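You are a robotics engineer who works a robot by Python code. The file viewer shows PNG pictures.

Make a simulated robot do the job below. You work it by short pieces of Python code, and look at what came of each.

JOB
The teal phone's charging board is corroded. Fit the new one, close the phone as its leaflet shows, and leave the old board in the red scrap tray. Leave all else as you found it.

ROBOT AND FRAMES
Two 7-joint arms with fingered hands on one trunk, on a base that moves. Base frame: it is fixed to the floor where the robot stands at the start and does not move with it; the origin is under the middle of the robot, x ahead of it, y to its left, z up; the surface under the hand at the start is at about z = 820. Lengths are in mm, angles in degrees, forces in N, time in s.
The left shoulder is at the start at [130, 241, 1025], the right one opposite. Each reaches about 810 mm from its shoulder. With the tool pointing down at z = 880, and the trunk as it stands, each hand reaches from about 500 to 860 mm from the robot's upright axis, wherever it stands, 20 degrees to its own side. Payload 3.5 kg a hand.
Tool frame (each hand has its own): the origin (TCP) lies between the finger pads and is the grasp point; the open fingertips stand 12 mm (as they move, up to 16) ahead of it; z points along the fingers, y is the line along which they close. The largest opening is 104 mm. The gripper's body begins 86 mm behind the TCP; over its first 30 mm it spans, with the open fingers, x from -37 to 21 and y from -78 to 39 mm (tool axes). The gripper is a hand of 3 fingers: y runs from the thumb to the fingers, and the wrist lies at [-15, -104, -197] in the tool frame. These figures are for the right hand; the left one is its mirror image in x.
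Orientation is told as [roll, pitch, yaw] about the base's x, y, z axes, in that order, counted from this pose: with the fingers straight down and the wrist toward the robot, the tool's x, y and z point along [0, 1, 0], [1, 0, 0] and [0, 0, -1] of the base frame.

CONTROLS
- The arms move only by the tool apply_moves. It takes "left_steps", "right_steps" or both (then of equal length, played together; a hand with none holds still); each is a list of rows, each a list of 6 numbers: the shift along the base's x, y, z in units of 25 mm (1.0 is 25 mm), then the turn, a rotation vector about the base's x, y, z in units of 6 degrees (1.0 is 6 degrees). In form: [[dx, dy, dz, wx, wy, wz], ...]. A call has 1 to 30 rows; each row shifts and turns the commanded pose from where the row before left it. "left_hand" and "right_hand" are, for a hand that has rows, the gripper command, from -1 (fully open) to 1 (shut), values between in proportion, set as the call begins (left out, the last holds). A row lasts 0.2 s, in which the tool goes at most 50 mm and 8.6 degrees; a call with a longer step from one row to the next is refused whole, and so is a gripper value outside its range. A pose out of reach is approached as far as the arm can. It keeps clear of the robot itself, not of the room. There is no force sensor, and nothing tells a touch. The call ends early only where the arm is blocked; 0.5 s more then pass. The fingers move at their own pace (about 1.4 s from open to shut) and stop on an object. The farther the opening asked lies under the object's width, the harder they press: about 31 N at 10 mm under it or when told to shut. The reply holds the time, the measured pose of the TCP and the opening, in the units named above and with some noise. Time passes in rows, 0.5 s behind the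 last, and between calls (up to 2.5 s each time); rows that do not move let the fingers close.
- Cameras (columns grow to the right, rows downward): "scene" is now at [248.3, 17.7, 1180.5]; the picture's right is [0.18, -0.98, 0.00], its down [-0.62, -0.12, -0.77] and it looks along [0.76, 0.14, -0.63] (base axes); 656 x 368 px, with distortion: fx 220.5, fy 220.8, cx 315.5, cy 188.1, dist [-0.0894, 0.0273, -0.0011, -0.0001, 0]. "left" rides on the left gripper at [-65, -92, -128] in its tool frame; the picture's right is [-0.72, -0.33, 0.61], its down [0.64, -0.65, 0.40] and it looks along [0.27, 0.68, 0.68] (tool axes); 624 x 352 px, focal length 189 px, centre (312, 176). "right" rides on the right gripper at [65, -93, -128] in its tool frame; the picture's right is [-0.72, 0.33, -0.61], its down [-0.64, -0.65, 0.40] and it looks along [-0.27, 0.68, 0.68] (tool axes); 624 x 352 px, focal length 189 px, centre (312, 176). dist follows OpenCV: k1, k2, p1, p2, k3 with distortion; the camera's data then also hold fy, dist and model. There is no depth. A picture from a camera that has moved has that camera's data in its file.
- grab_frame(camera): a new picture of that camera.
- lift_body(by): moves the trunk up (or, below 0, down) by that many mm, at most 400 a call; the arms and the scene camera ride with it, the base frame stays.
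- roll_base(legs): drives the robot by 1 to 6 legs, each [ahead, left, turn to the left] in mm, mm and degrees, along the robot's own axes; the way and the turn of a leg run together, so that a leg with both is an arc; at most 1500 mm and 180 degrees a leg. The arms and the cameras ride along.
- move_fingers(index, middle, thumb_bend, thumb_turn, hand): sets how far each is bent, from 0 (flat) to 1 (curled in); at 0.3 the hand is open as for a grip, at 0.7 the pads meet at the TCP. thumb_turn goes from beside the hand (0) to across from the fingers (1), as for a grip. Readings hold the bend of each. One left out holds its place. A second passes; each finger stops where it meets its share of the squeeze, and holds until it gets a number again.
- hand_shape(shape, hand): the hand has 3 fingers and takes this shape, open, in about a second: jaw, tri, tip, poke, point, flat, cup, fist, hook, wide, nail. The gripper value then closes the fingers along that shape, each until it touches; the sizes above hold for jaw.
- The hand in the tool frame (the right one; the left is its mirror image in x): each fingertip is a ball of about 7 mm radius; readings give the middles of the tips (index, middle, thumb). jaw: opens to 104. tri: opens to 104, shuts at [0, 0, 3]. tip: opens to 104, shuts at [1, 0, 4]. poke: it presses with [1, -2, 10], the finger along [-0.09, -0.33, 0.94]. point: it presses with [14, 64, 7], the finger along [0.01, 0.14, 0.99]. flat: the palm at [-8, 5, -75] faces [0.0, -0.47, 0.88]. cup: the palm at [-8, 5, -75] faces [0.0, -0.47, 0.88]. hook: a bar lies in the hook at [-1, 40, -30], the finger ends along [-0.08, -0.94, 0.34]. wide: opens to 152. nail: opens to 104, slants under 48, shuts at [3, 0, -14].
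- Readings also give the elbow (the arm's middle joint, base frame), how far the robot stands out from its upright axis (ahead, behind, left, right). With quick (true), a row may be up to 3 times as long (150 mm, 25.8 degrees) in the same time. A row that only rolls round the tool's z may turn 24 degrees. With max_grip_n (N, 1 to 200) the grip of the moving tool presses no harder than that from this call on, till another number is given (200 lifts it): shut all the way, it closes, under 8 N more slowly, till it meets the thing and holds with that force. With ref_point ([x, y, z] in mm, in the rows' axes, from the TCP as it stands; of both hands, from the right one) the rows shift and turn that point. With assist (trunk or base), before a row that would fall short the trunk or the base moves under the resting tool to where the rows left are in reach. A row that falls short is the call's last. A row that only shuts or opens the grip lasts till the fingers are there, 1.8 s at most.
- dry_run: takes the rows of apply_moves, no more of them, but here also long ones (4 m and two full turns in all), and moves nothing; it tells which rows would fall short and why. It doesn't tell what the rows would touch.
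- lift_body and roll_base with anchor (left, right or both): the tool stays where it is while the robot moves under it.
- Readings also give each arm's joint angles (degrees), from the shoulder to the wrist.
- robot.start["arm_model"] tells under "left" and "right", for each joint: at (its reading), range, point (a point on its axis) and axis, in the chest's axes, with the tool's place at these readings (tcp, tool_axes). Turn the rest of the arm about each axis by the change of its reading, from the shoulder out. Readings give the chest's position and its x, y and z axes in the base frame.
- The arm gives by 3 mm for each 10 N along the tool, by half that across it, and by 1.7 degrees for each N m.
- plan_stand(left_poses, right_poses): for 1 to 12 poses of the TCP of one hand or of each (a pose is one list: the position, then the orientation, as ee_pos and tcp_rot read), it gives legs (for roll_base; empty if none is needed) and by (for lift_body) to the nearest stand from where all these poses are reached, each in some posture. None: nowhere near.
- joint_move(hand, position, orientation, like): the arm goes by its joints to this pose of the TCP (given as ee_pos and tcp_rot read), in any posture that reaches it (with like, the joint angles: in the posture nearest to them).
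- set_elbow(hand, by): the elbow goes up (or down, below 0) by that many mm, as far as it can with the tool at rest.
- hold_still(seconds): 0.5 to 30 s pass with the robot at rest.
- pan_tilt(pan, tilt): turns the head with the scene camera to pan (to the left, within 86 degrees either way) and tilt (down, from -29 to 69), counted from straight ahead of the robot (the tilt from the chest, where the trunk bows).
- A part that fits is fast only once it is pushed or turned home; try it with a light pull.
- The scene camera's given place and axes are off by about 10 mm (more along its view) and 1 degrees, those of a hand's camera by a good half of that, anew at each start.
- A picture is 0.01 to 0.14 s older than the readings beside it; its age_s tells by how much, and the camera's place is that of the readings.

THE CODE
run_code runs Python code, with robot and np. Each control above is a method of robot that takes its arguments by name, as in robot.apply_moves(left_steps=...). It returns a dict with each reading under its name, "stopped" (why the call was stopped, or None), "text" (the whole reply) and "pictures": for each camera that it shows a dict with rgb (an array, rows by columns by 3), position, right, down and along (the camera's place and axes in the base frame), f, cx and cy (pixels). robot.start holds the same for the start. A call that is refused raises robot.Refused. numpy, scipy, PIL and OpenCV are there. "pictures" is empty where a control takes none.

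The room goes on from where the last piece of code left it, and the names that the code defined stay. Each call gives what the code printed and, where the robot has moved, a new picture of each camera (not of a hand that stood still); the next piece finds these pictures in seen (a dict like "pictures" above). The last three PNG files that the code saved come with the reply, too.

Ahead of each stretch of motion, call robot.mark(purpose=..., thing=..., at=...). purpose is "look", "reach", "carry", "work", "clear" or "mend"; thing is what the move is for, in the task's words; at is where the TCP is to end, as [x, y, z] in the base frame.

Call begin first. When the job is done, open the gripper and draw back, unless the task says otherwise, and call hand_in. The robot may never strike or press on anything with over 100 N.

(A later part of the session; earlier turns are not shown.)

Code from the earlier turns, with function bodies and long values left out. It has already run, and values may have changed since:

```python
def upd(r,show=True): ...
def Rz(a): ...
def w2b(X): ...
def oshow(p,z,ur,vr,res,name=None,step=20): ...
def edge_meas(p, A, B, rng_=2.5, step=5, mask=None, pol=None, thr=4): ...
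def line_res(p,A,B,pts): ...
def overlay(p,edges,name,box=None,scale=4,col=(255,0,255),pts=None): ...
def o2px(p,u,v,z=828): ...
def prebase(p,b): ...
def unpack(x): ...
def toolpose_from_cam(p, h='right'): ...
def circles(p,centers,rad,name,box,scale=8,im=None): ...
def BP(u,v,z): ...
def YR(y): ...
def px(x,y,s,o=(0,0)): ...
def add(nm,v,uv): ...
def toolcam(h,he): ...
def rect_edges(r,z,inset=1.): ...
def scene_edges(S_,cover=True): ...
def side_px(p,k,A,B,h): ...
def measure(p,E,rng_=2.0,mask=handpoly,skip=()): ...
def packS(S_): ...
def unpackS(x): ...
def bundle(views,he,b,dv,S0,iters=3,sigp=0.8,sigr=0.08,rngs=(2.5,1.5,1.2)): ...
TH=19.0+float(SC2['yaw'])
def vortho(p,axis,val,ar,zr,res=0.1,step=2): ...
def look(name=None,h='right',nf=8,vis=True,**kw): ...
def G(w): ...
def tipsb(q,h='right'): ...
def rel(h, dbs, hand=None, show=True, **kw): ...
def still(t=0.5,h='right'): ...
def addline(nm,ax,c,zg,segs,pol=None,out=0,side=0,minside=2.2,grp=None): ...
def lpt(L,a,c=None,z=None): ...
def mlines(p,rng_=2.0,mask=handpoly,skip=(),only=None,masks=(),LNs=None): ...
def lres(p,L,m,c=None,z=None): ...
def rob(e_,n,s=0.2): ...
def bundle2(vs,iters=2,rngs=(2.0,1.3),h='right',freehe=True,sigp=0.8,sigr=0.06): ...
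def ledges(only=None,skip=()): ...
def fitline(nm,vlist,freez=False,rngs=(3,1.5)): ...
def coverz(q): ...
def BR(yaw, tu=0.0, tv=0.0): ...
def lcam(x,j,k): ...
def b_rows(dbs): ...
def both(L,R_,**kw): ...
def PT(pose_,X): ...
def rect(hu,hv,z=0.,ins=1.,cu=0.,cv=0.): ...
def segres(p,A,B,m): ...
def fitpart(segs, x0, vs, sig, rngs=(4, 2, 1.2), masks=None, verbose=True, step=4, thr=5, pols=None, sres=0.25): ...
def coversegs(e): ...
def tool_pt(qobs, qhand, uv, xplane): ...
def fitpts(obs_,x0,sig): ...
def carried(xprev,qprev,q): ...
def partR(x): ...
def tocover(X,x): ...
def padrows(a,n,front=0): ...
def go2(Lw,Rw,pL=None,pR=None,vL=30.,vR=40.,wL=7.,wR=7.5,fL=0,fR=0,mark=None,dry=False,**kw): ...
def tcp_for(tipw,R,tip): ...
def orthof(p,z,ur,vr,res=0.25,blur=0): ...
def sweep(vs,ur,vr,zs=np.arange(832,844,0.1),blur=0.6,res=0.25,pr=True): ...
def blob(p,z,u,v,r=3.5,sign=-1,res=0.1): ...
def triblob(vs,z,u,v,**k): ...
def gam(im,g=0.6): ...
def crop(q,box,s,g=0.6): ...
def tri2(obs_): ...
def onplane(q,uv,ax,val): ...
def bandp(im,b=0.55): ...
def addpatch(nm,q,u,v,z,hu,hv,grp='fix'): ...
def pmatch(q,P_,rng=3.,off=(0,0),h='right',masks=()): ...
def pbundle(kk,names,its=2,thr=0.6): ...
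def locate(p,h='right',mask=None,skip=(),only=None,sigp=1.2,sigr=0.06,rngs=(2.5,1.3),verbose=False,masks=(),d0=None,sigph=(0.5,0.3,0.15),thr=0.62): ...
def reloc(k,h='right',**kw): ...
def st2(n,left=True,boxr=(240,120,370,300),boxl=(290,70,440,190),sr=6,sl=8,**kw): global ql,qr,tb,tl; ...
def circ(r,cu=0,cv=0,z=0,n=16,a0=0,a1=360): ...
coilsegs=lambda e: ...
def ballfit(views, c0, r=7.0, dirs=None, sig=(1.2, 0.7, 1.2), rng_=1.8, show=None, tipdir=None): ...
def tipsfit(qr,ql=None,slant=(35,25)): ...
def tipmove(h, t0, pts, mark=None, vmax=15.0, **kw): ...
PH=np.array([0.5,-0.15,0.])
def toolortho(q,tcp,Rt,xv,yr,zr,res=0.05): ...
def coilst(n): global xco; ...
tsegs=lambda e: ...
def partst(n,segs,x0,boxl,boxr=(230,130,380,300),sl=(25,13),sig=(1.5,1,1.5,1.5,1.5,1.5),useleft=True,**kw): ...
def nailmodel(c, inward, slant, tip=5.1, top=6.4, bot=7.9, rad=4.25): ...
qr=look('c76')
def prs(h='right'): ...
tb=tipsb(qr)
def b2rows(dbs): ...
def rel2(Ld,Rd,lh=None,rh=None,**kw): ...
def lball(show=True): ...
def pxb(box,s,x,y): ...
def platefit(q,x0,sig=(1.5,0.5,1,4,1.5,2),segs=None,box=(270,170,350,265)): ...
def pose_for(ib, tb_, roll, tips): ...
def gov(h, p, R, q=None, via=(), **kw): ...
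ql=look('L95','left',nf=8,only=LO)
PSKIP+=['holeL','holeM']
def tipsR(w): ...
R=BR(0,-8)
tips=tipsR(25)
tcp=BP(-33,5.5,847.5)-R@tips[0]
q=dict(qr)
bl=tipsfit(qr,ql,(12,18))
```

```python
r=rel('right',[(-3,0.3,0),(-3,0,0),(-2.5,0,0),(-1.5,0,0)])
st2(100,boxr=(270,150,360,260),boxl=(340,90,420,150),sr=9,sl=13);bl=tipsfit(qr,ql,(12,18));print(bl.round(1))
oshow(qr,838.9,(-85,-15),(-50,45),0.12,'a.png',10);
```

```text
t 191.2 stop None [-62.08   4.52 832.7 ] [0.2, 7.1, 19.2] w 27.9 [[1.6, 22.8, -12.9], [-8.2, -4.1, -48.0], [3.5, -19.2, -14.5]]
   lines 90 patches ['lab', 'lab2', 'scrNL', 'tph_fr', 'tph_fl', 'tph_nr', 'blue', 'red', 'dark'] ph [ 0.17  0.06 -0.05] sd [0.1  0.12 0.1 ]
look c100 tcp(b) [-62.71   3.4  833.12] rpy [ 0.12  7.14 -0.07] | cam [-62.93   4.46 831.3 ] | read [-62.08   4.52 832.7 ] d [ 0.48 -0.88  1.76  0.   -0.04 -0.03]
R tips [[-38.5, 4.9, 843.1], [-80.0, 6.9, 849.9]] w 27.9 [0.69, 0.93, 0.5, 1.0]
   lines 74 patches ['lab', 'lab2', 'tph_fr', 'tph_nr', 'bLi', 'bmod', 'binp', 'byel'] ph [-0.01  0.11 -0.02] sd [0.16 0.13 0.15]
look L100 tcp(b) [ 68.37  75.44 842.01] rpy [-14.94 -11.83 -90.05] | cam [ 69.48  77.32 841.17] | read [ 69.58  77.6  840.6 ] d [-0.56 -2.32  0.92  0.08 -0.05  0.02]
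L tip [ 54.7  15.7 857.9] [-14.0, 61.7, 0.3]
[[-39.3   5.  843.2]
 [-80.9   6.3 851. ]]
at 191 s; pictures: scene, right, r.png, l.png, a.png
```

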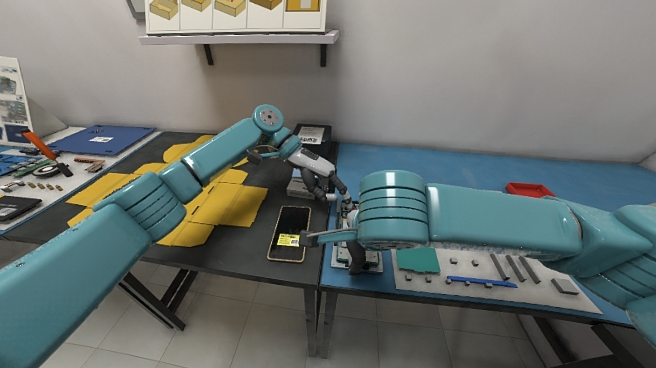

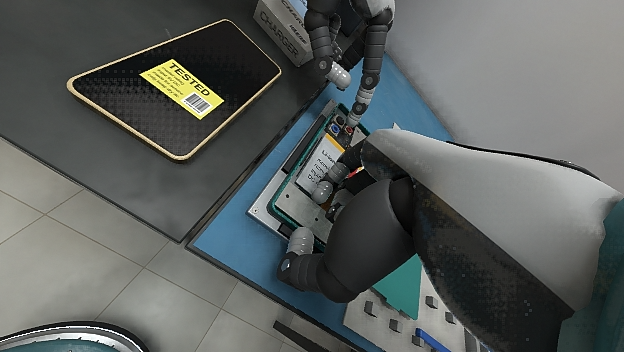

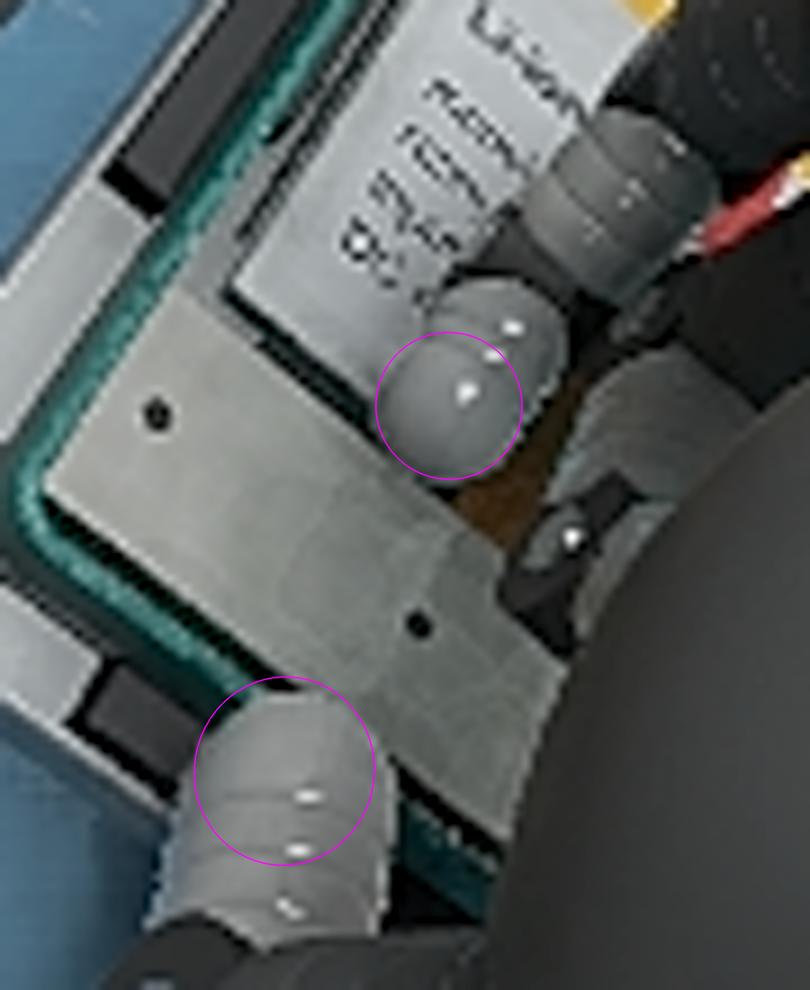

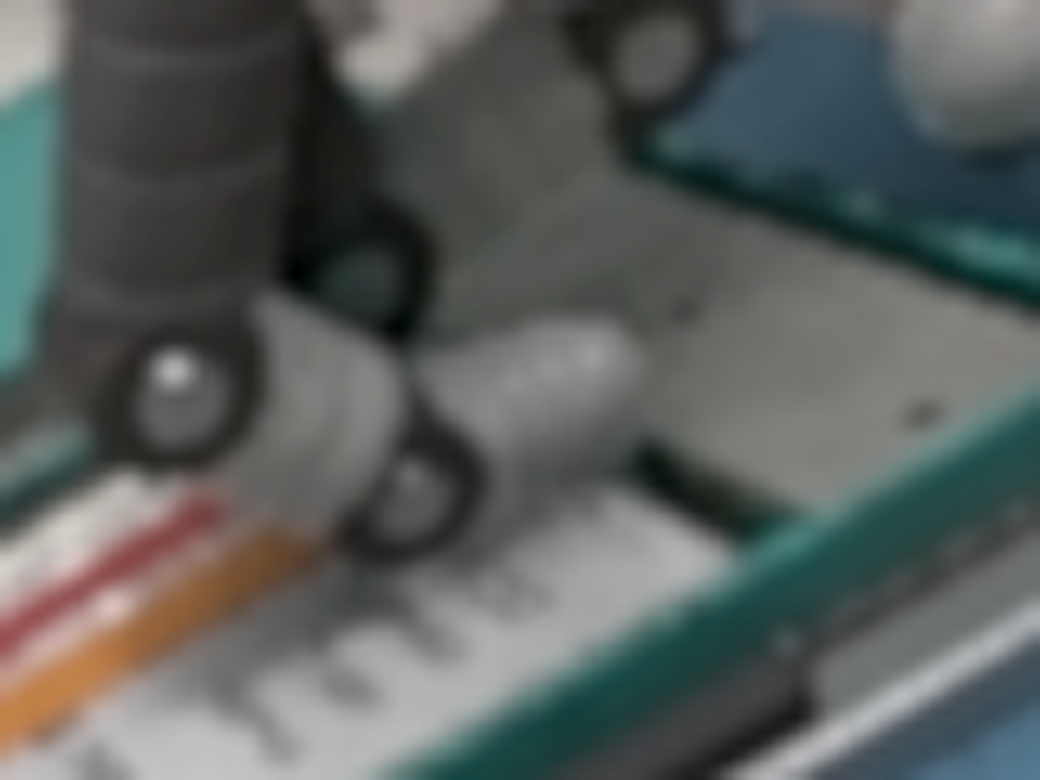

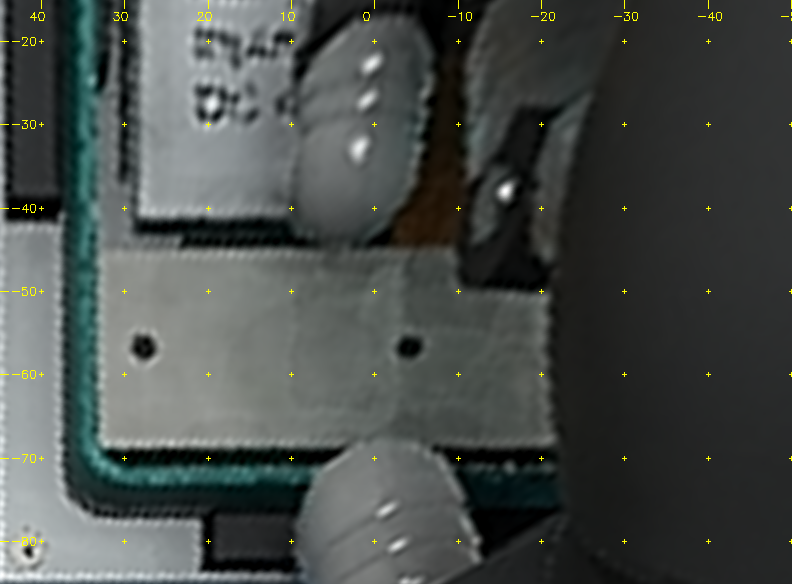

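```python
r=rel('right',[(0,0,1.0),(0,0,1.0),(0,0,0)])
st2(101,boxr=(270,150,360,260),boxl=(340,90,420,150),sr=9,sl=13);bl=tipsfit(qr,ql,(12,18));print(bl.round(1))
oshow(qr,838.9,(-85,-15),(-50,45),0.12,'a.png',10);
```

```text
t 192.3 stop None [-61.72   3.44 833.8 ] [0.2, 7.4, 19.2] w 26.9 [[1.3, 22.6, -12.4], [-8.2, -4.1, -48.0], [3.5, -19.2, -14.5]]
   lines 91 patches ['lab', 'lab2', 'scrNL', 'tph_fr', 'tph_fl', 'tph_nr', 'blue', 'red', 'dark'] ph [-0.01  0.04 -0.08] sd [0.11 0.12 0.1 ]
look c101 tcp(b) [-62.     3.23 833.58] rpy [ 0.14  7.46 -0.03] | cam [-62.74   5.32 834.12] | read [-61.72   3.44 833.8 ] d [ 1.24 -1.75 -0.63 -0.01 -0.06  0.03]
R tips [[-38.0, 4.5, 842.9], [-79.1, 6.7, 850.5]] w 26.9 [0.7, 0.93, 0.5, 1.0]
   lines 73 patches ['lab', 'lab2', 'tph_fr', 'tph_nr', 'bLi', 'bmod', 'byel'] ph [ 0.02 -0.01  0.02] sd [0.16 0.12 0.15]
look L101 tcp(b) [ 68.92  74.94 841.41] rpy [-15.09 -11.77 -90.08] | cam [ 69.94  76.85 839.98] | read [ 69.98  77.25 840.4 ] d [-0.53 -2.23  1.41  0.02 -0.06  0.04]
L tip [ 55.2  15.2 857.3] [-14.0, 61.7, 0.3]
[[-38.6   4.4 843.2]
 [-80.1   6.2 851.9]]
at 192 s; pictures: scene, r.png, l.png, a.png
```

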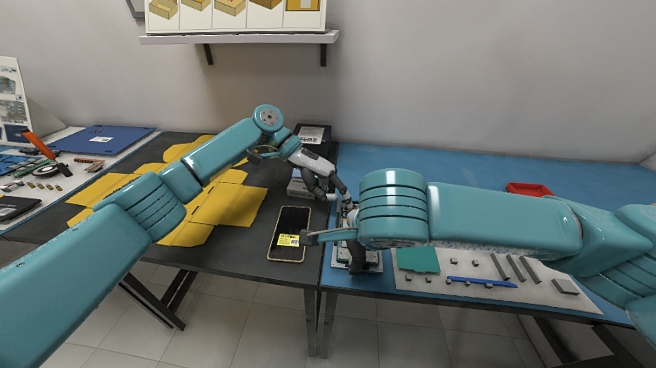

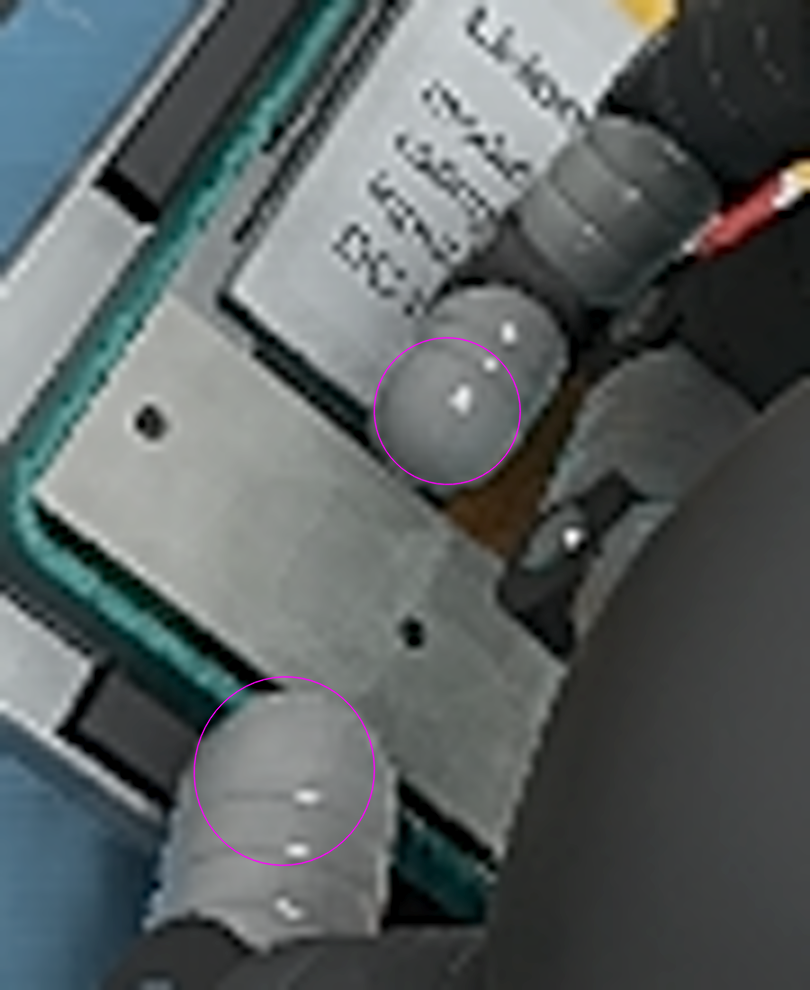

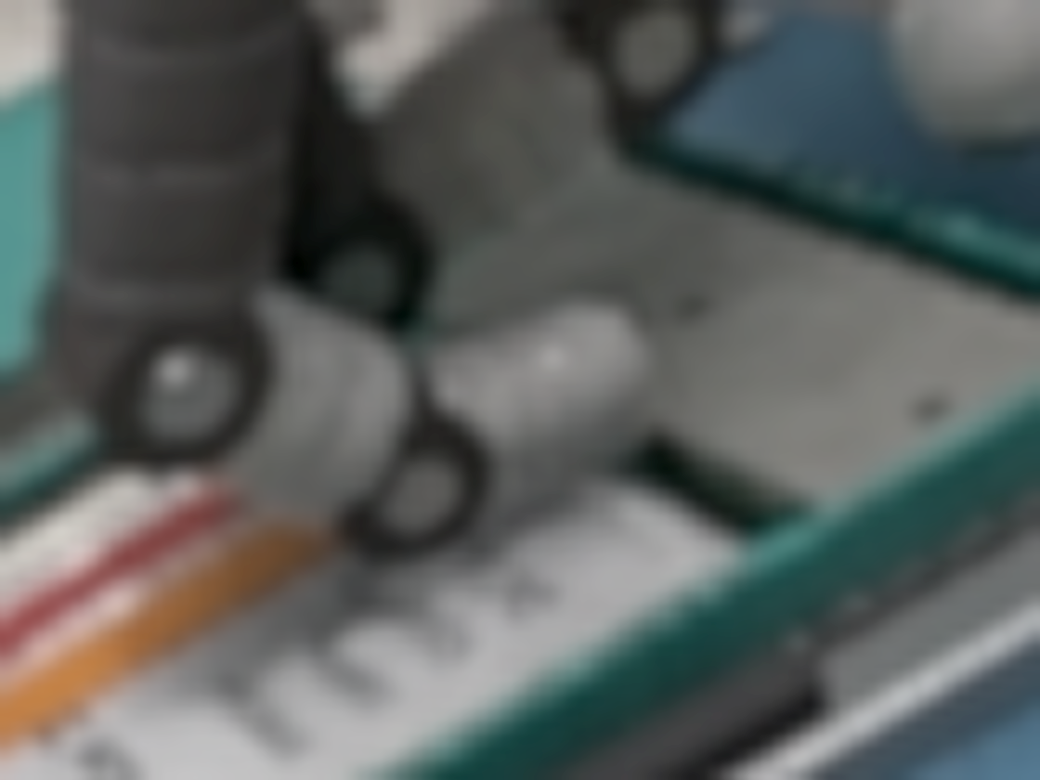

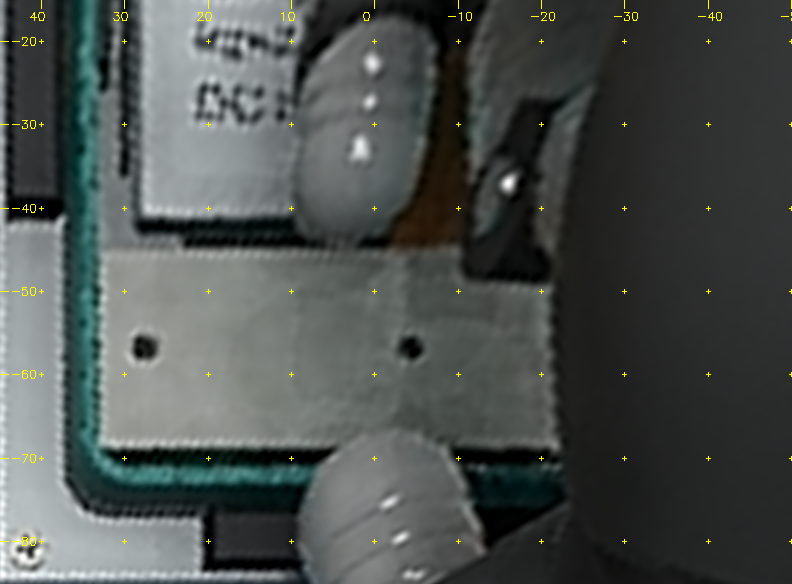

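```python
r=rel('right',[(0,0,0.8),(0,0,0.8),(0,0,0)])
st2(102,boxr=(270,150,360,260),boxl=(340,90,420,150),sr=9,sl=13);bl=tipsfit(qr,ql,(12,18));print(bl.round(1))
oshow(qr,838.9,(-85,-15),(-50,45),0.12,'a.png',10);
```

```text
t 193.1 stop None [-66.22   4.49 835.5 ] [0.0, 7.5, 19.3] w 25.0 [[2.7, 19.2, -14.1], [-8.2, -4.1, -48.0], [3.5, -19.2, -14.5]]
   lines 90 patches ['lab', 'lab2', 'scrNL', 'tph_fr', 'tph_fl', 'tph_nr', 'blue', 'red', 'dark'] ph [ 0.08 -0.03 -0.06] sd [0.1  0.12 0.11]
look c102 tcp(b) [-66.01   4.14 834.46] rpy [-0.    7.5  -0.01] | cam [-66.56   5.   835.35] | read [-66.22   4.49 835.5 ] d [ 0.7  -0.61 -0.96 -0.05 -0.03  0.06]
R tips [[-45.1, 6.8, 845.9], [-83.2, 7.6, 851.3]] w 25.0 [0.72, 0.93, 0.5, 1.0]
   lines 75 patches ['lab', 'lab2', 'scrNL', 'tph_fr', 'tph_nr', 'bLi', 'bmod'] ph [ 0.16 -0.18  0.07] sd [0.16 0.12 0.16]
look L102 tcp(b) [ 68.07  74.92 842.21] rpy [-14.91 -11.85 -90.01] | cam [ 68.79  76.33 841.14] | read [ 69.02  75.99 839.7 ] d [-0.31 -1.72  1.16  0.06 -0.02  0.03]
L tip [ 54.4  15.2 858.1] [-14.0, 61.7, 0.3]
[[-46.2   6.6 846.4]
 [-83.9   7.  852.6]]
at 193 s; pictures: scene, right, r.png, l.png, a.png
```

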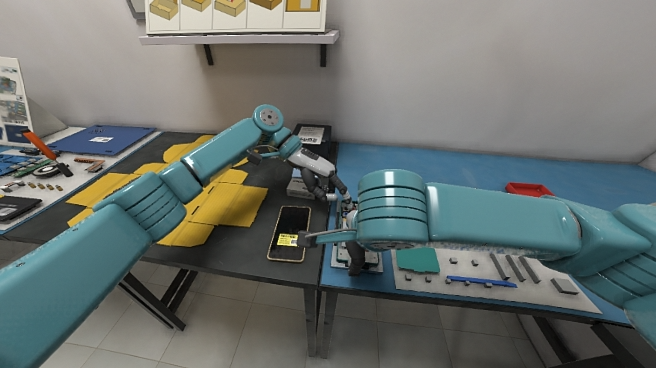

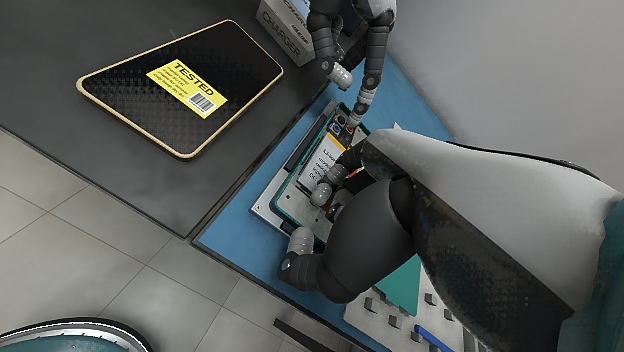

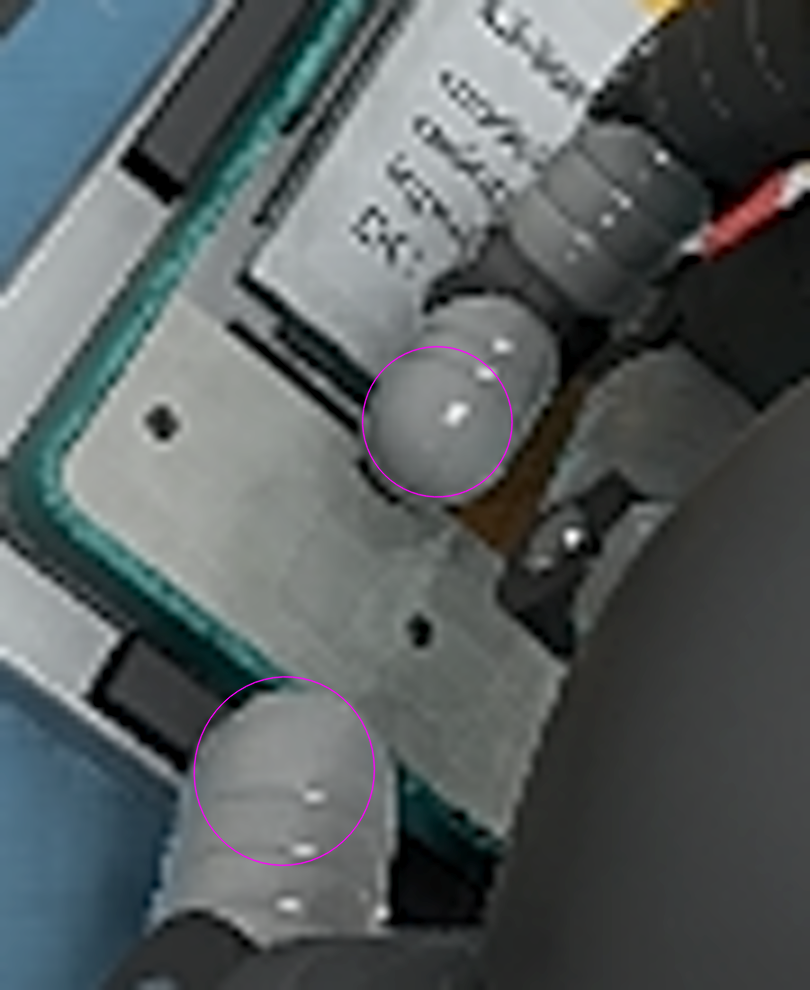

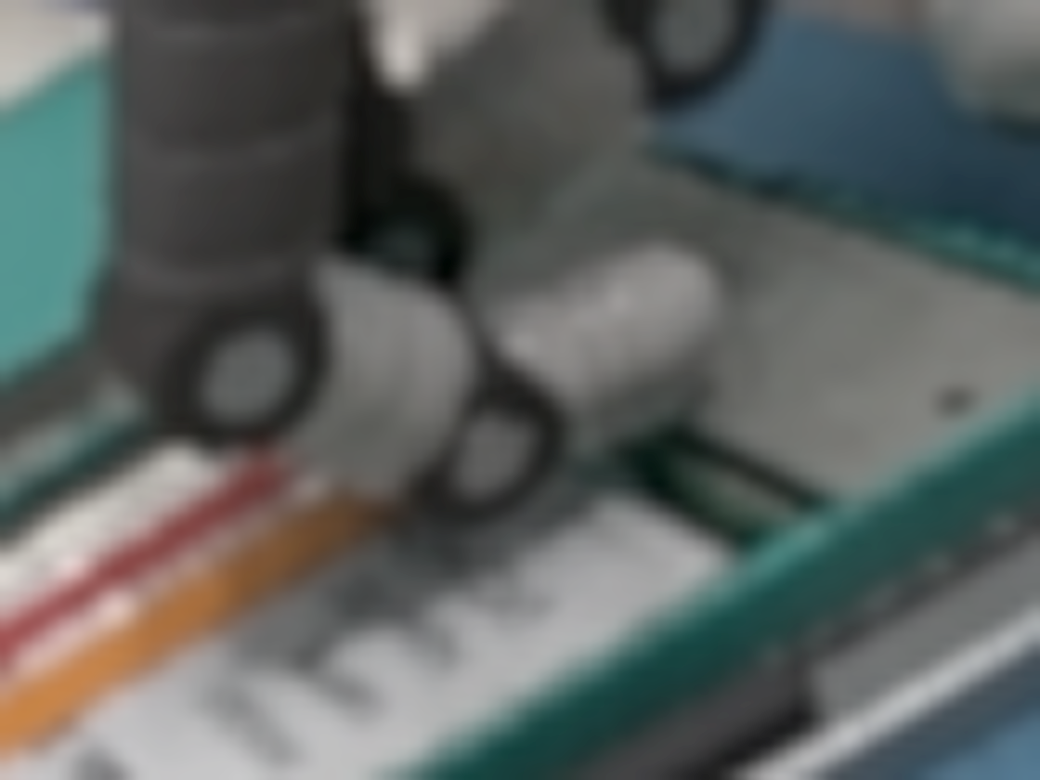

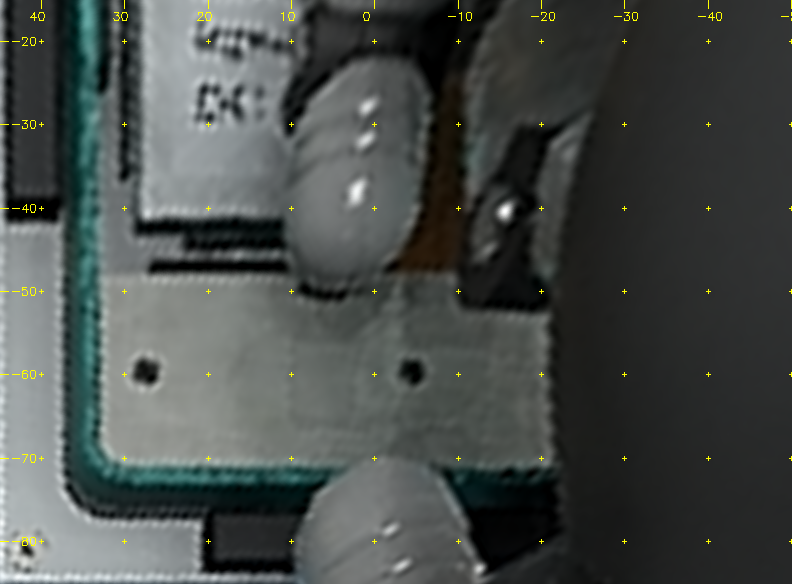

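```python
robot.mark(purpose='work',thing='bottom plate (slide it onto the battery)',at=[float(a) for a in BP(-42,-3,834)])
r=rel('right',[(-1,-1,1.8),(-4,-5.5,0),(-1,-1.5,-1.5),(0,0,-1.5),(3,0,0),(7,0,0),(8,0,0),(7,0,0),(4,0,0)])
st2(103,boxr=(230,130,380,300),boxl=(330,70,440,150),sr=6,sl=10);bl=tipsfit(qr,ql,(12,18));print(bl.round(1))
oshow(qr,838.0,(-85,5),(-50,45),0.11,'a.png',10);
```

```text
t 195.1 stop None [-40.99  -4.54 834.4 ] [0.1, 7.5, 19.3] w 25.2 [[3.1, 20.0, -14.5], [-8.2, -4.1, -48.0], [3.5, -19.2, -14.5]]
   lines 93 patches ['lab', 'lab2', 'scrNL', 'tph_fr', 'tph_fl', 'tph_nr', 'blue', 'red', 'dark', 'binp'] ph [-0.09  0.06 -0.06] sd [0.1  0.1  0.08]
look c103 tcp(b) [-42.31  -4.63 834.55] rpy [ 0.01  7.52 -0.02] | cam [-42.57  -3.36 835.11] | read [-40.99  -4.54 834.4 ] d [ 0.54 -1.17 -0.62 -0.01 -0.03  0.06]
R tips [[-20.6, -1.5, 846.3], [-59.4, -1.1, 851.4]] w 25.2 [0.71, 0.93, 0.5, 1.0]
   lines 76 patches ['lab', 'lab2', 'scrNL', 'tph_fr', 'tph_nr', 'bLi', 'bmod', 'binp', 'byel'] ph [-0.02  0.08 -0.01] sd [0.16 0.12 0.15]
look L103 tcp(b) [ 68.22  74.98 842.19] rpy [-14.89 -11.87 -90.01] | cam [ 68.92  76.39 841.04] | read [ 69.14  76.06 839.6 ] d [-0.36 -1.71  1.19  0.05 -0.04  0.04]
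L tip [ 54.6  15.3 858.1] [-14.0, 61.7, 0.3]
[[-22.4  -1.8 846.8]
 [-60.2  -1.7 852.6]]
at 195 s; pictures: scene, right, r.png, l.png, a.png
```

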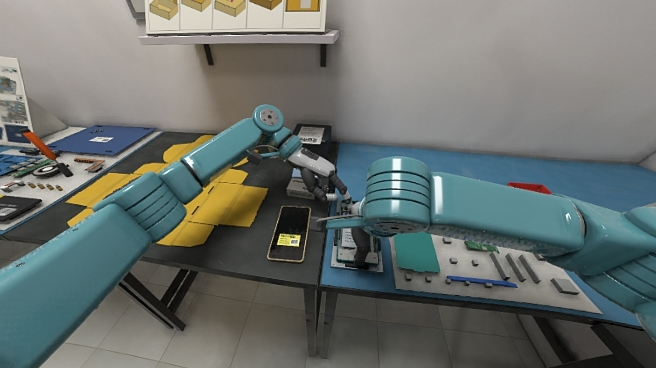

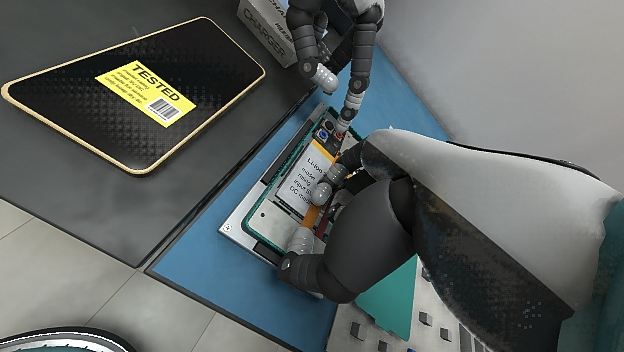

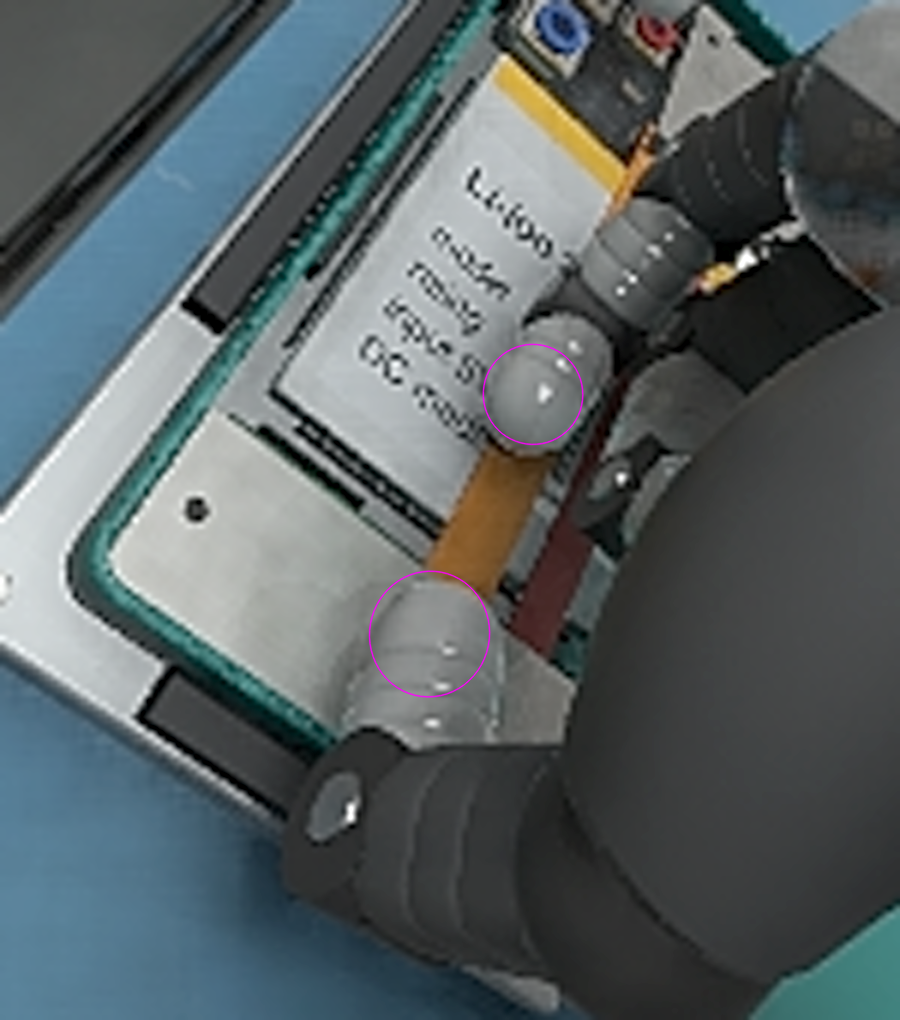

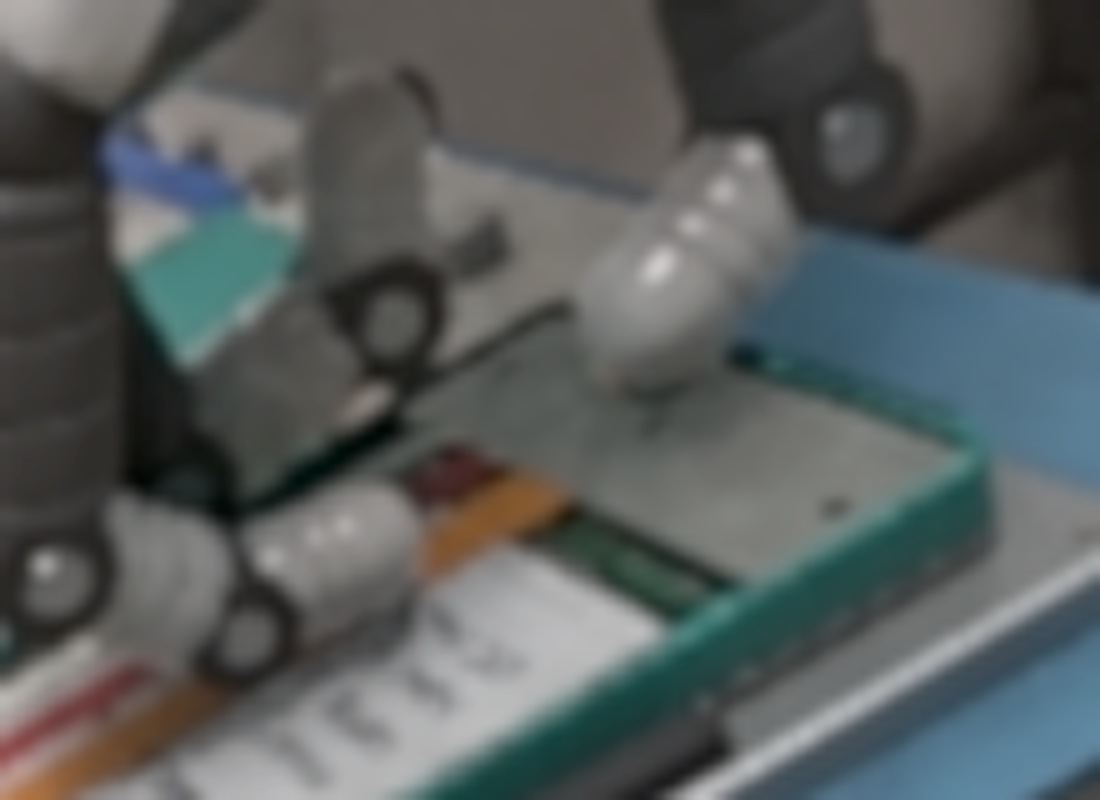

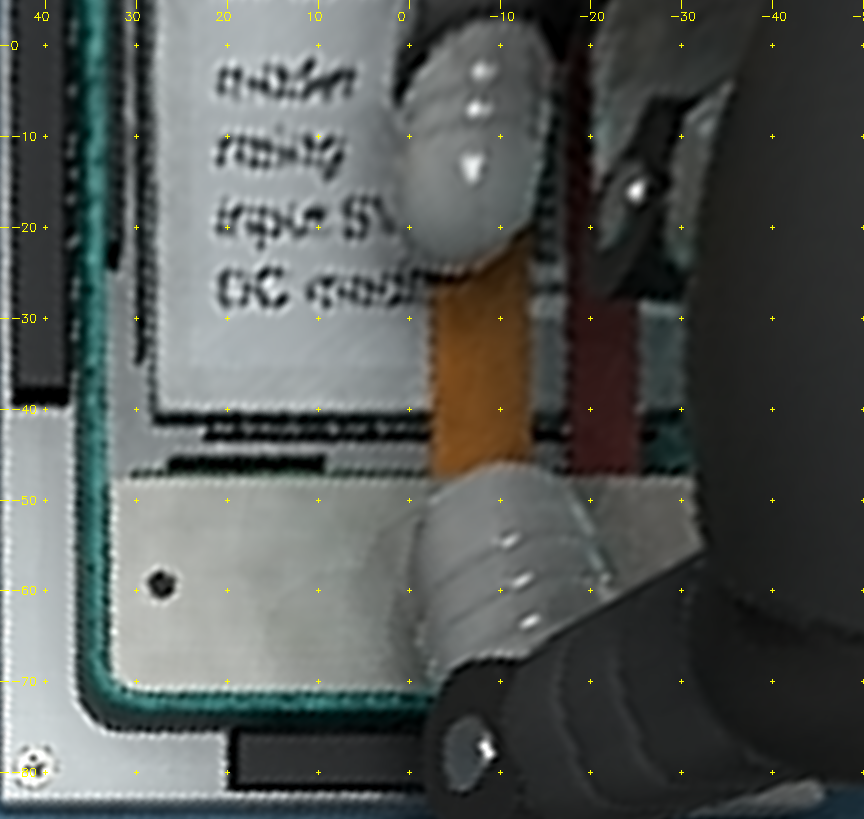

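```python
PH[:]=[0,0.0,0]
R=BR(0,4);tips=tipsR(44);tcp=BP(-65,-2.5,850)-R@tips[1];print(w2b(tcp),w2b(tcp+R@tips[0]))
r=gov('right',tcp,R,qr,via=[((qr['tcp']+tcp)/2+[0,0,3],BR(0,-2))],vmax=12,hand=G(44),max_grip_n=10,mark=('work','bottom plate (slide it onto the battery)'))
st2(104,left=False);bl=tipsfit(qr,None,(30,22));print(bl.round(1))
th=(bl[1]+tb[2])/2;dz=845.0-th[2];print(dz)
r=rel('right',[(0,(-2.5-th[1]),dz*0.6),(0,0,dz*0.4),(3,0,0),(5,0,0),(4,0,0)])
st2(105,boxr=(230,130,380,300),boxl=(330,70,440,150),sr=6,sl=10);bl=tipsfit(qr,ql,(30,22));print(bl.round(1))
oshow(qr,838.0,(-85,5),(-50,45),0.11,'a.png',10);
```

```text
[-34.16  -3.7  836.92] [ -6.35  -2.7  852.7 ]
t 196.1 [-34.85  -2.13 836.1 ] [-0.2, -3.7, 19.3] w 43.9 [[1.2, 29.0, -14.5], [-8.2, -4.1, -48.0], [0.0, -29.5, -14.5]] [0.62, 0.93, 0.4, 1.0]
   lines 94 patches ['lab', 'lab2', 'scrNL', 'tph_fr', 'tph_fl', 'tph_nr', 'blue', 'dark', 'bmod', 'binp'] ph [0.   0.14 0.01] sd [0.09 0.08 0.08]
look c104 tcp(b) [-33.99  -3.01 836.47] rpy [-0.13 -3.74 -0.06] | cam [-33.45  -1.77 836.91] | read [-34.85  -2.13 836.1 ] d [-0.15 -1.14 -0.53 -0.09 -0.03 -0.02]
R tips [[-6.0, -1.8, 852.8], [-64.4, -3.0, 849.0]] w 43.9 [0.62, 0.93, 0.4, 1.0]
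[[ -7.3  -2.1 852.7]
 [-64.   -2.9 848.9]]
-3.9698683861415702
t 197.5 stop None [-22.58  -2.49 832.7 ] [-0.1, -3.5, 19.2] w 43.9 [[1.2, 29.0, -14.5], [-8.2, -4.1, -48.0], [0.0, -29.5, -14.5]]
   lines 93 patches ['lab', 'lab2', 'scrNL', 'scrNR', 'tph_fr', 'tph_fl', 'tph_nr', 'blue', 'dark', 'bmod', 'binp'] ph [ 0.11  0.17 -0.01] sd [0.09 0.08 0.08]
look c105 tcp(b) [-23.21  -2.88 832.76] rpy [-0.15 -3.5  -0.03] | cam [-23.1   -2.52 831.91] | read [-22.58  -2.49 832.7 ] d [-0.05 -0.3   0.77 -0.04 -0.04 -0.  ]
R tips [[4.9, -1.7, 849.0], [-53.5, -2.8, 845.4]] w 43.9 [0.62, 0.93, 0.4, 1.0]
   lines 80 patches ['lab', 'lab2', 'scrNL', 'tph_fr', 'tph_nr', 'bLi', 'bmod', 'binp', 'byel'] ph [ 0.31 -0.11  0.03] sd [0.16 0.12 0.15]
look L105 tcp(b) [ 67.85  74.99 842.38] rpy [-14.88 -11.86 -90.02] | cam [ 68.64  76.38 841.26] | read [ 68.83  76.06 839.8 ] d [-0.43 -1.73  1.18  0.06 -0.04  0.04]
L tip [ 54.2  15.3 858.3] [-14.0, 61.7, 0.3]
[[  3.5  -1.9 848.9]
 [-53.6  -2.3 845.8]]
at 198 s; pictures: scene, right, r.png, l.png, a.png
```

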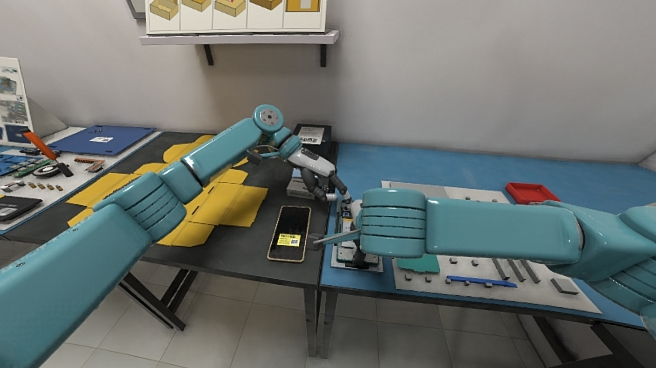

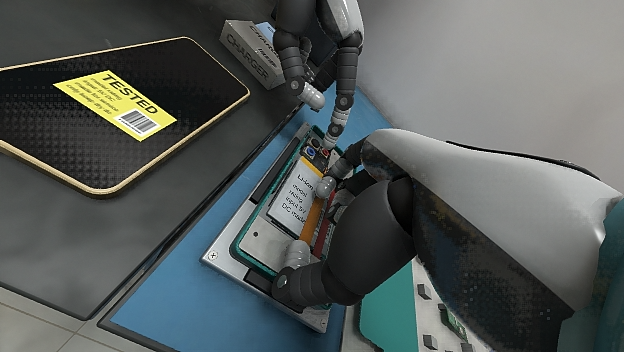

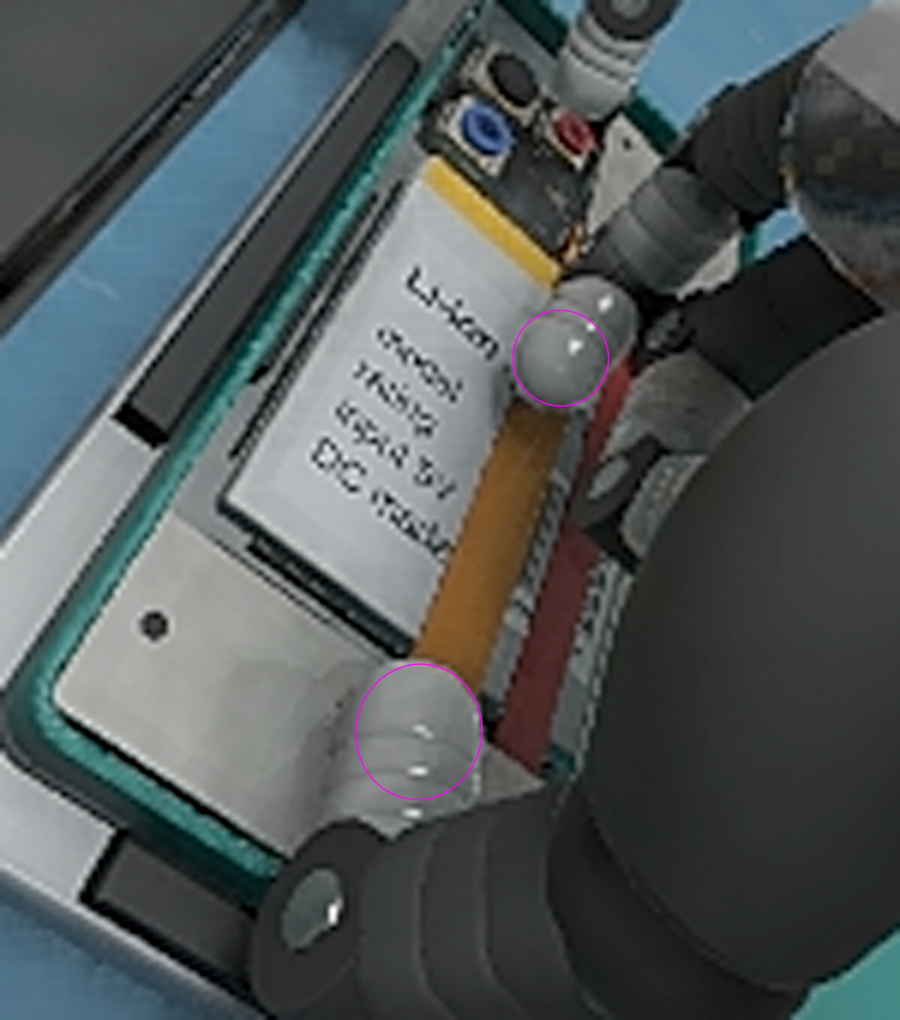

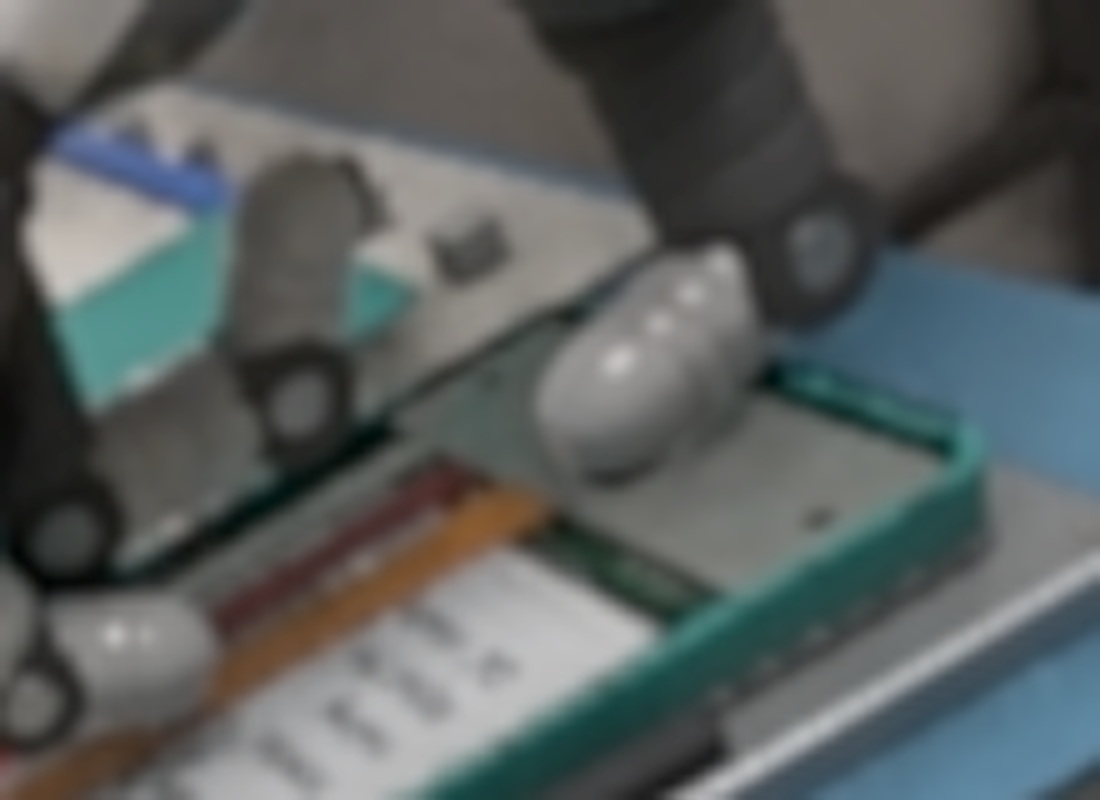

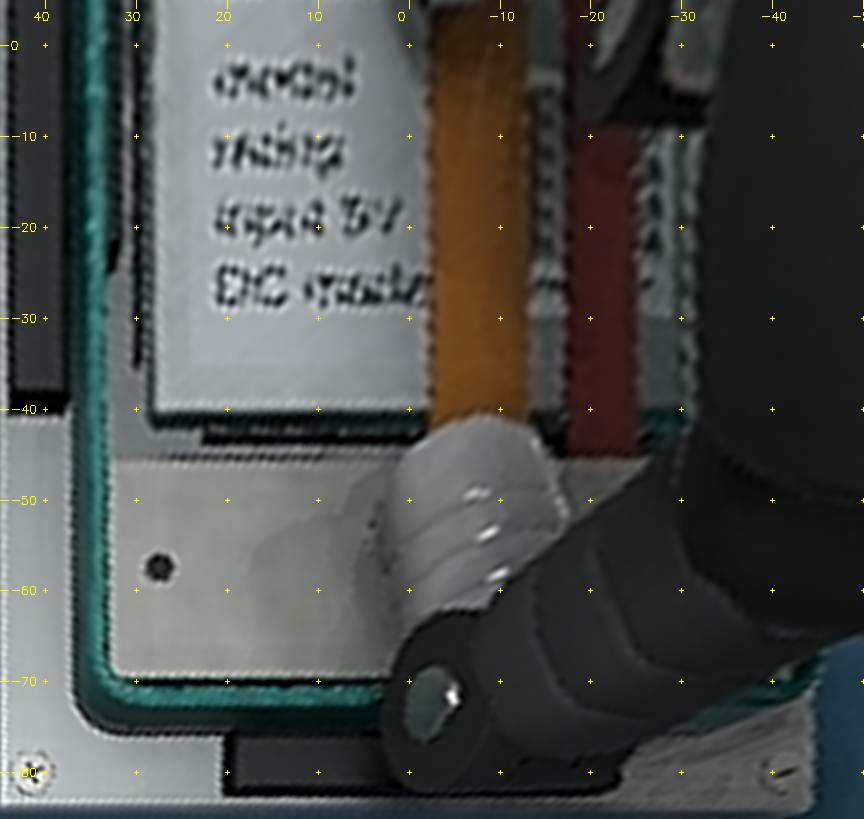

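```python
RTIP=np.array([1.8,-1,4.5])
R=BR(0,10);tcp=BP(-62,-3,855)-R@RTIP;print(w2b(tcp))
r=gov('right',tcp,R,qr,via=[(qr['tcp']+[0,0,10],qr['Rt'])],vmax=15,mark=('reach','bottom plate'))
r=upd(robot.hand_shape(shape='poke',hand='right'),False);prs()
st2(106,boxr=(230,130,380,300),boxl=(330,70,440,150),sr=6,sl=10)
```

```text
[-61.8   -4.8  859.61]
t 199.0 [-62.4   -4.27 858.7 ] [0.2, -10.4, 19.2] w 44.4 [[1.2, 29.0, -14.5], [-8.2, -4.1, -48.0], [1.2, -30.0, -15.5]] [0.62, 0.93, 0.4, 1.0]
t 200.6 [-60.53  -4.39 858.5 ] [0.2, -10.4, 19.2] w 0.0 [[2.4, 4.5, 3.8], [-9.4, -2.4, -45.3], [11.8, 2.1, -39.0]] [0.7, 0.92, 1.0, 0.94]
   lines 96 patches ['lab', 'lab2', 'scrNL', 'tph_fr', 'tph_fl', 'tph_nr', 'blue', 'dark', 'bLi', 'bmod', 'binp'] ph [ 0.27 -0.01  0.03] sd [0.11 0.11 0.12]
look c106 tcp(b) [-61.38  -4.32 859.09] rpy [  0.16 -10.28  -0.1 ] | cam [-62.17  -3.61 859.57] | read [-60.53  -4.39 858.5 ] d [ 0.92 -0.44 -0.55 -0.07 -0.02  0.08]
R tips [[-56.3, -1.9, 856.2], [-66.3, 7.4, 897.9]] w 0.0 [0.7, 0.92, 1.0, 0.94]
   lines 83 patches ['lab', 'lab2', 'tph_fr', 'tph_nr', 'bLi', 'bmod', 'binp'] ph [ 0.29 -0.12  0.03] sd [0.16 0.12 0.16]
look L106 tcp(b) [ 68.14  74.87 842.16] rpy [-14.91 -11.85 -90.05] | cam [ 68.87  76.28 841.15] | read [ 69.11  75.96 839.7 ] d [-0.29 -1.71  1.1   0.07 -0.03  0.  ]
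L tip [ 54.5  15.2 858.1] [-14.0, 61.7, 0.3]
at 201 s; pictures: scene, right, r.png, l.png
```

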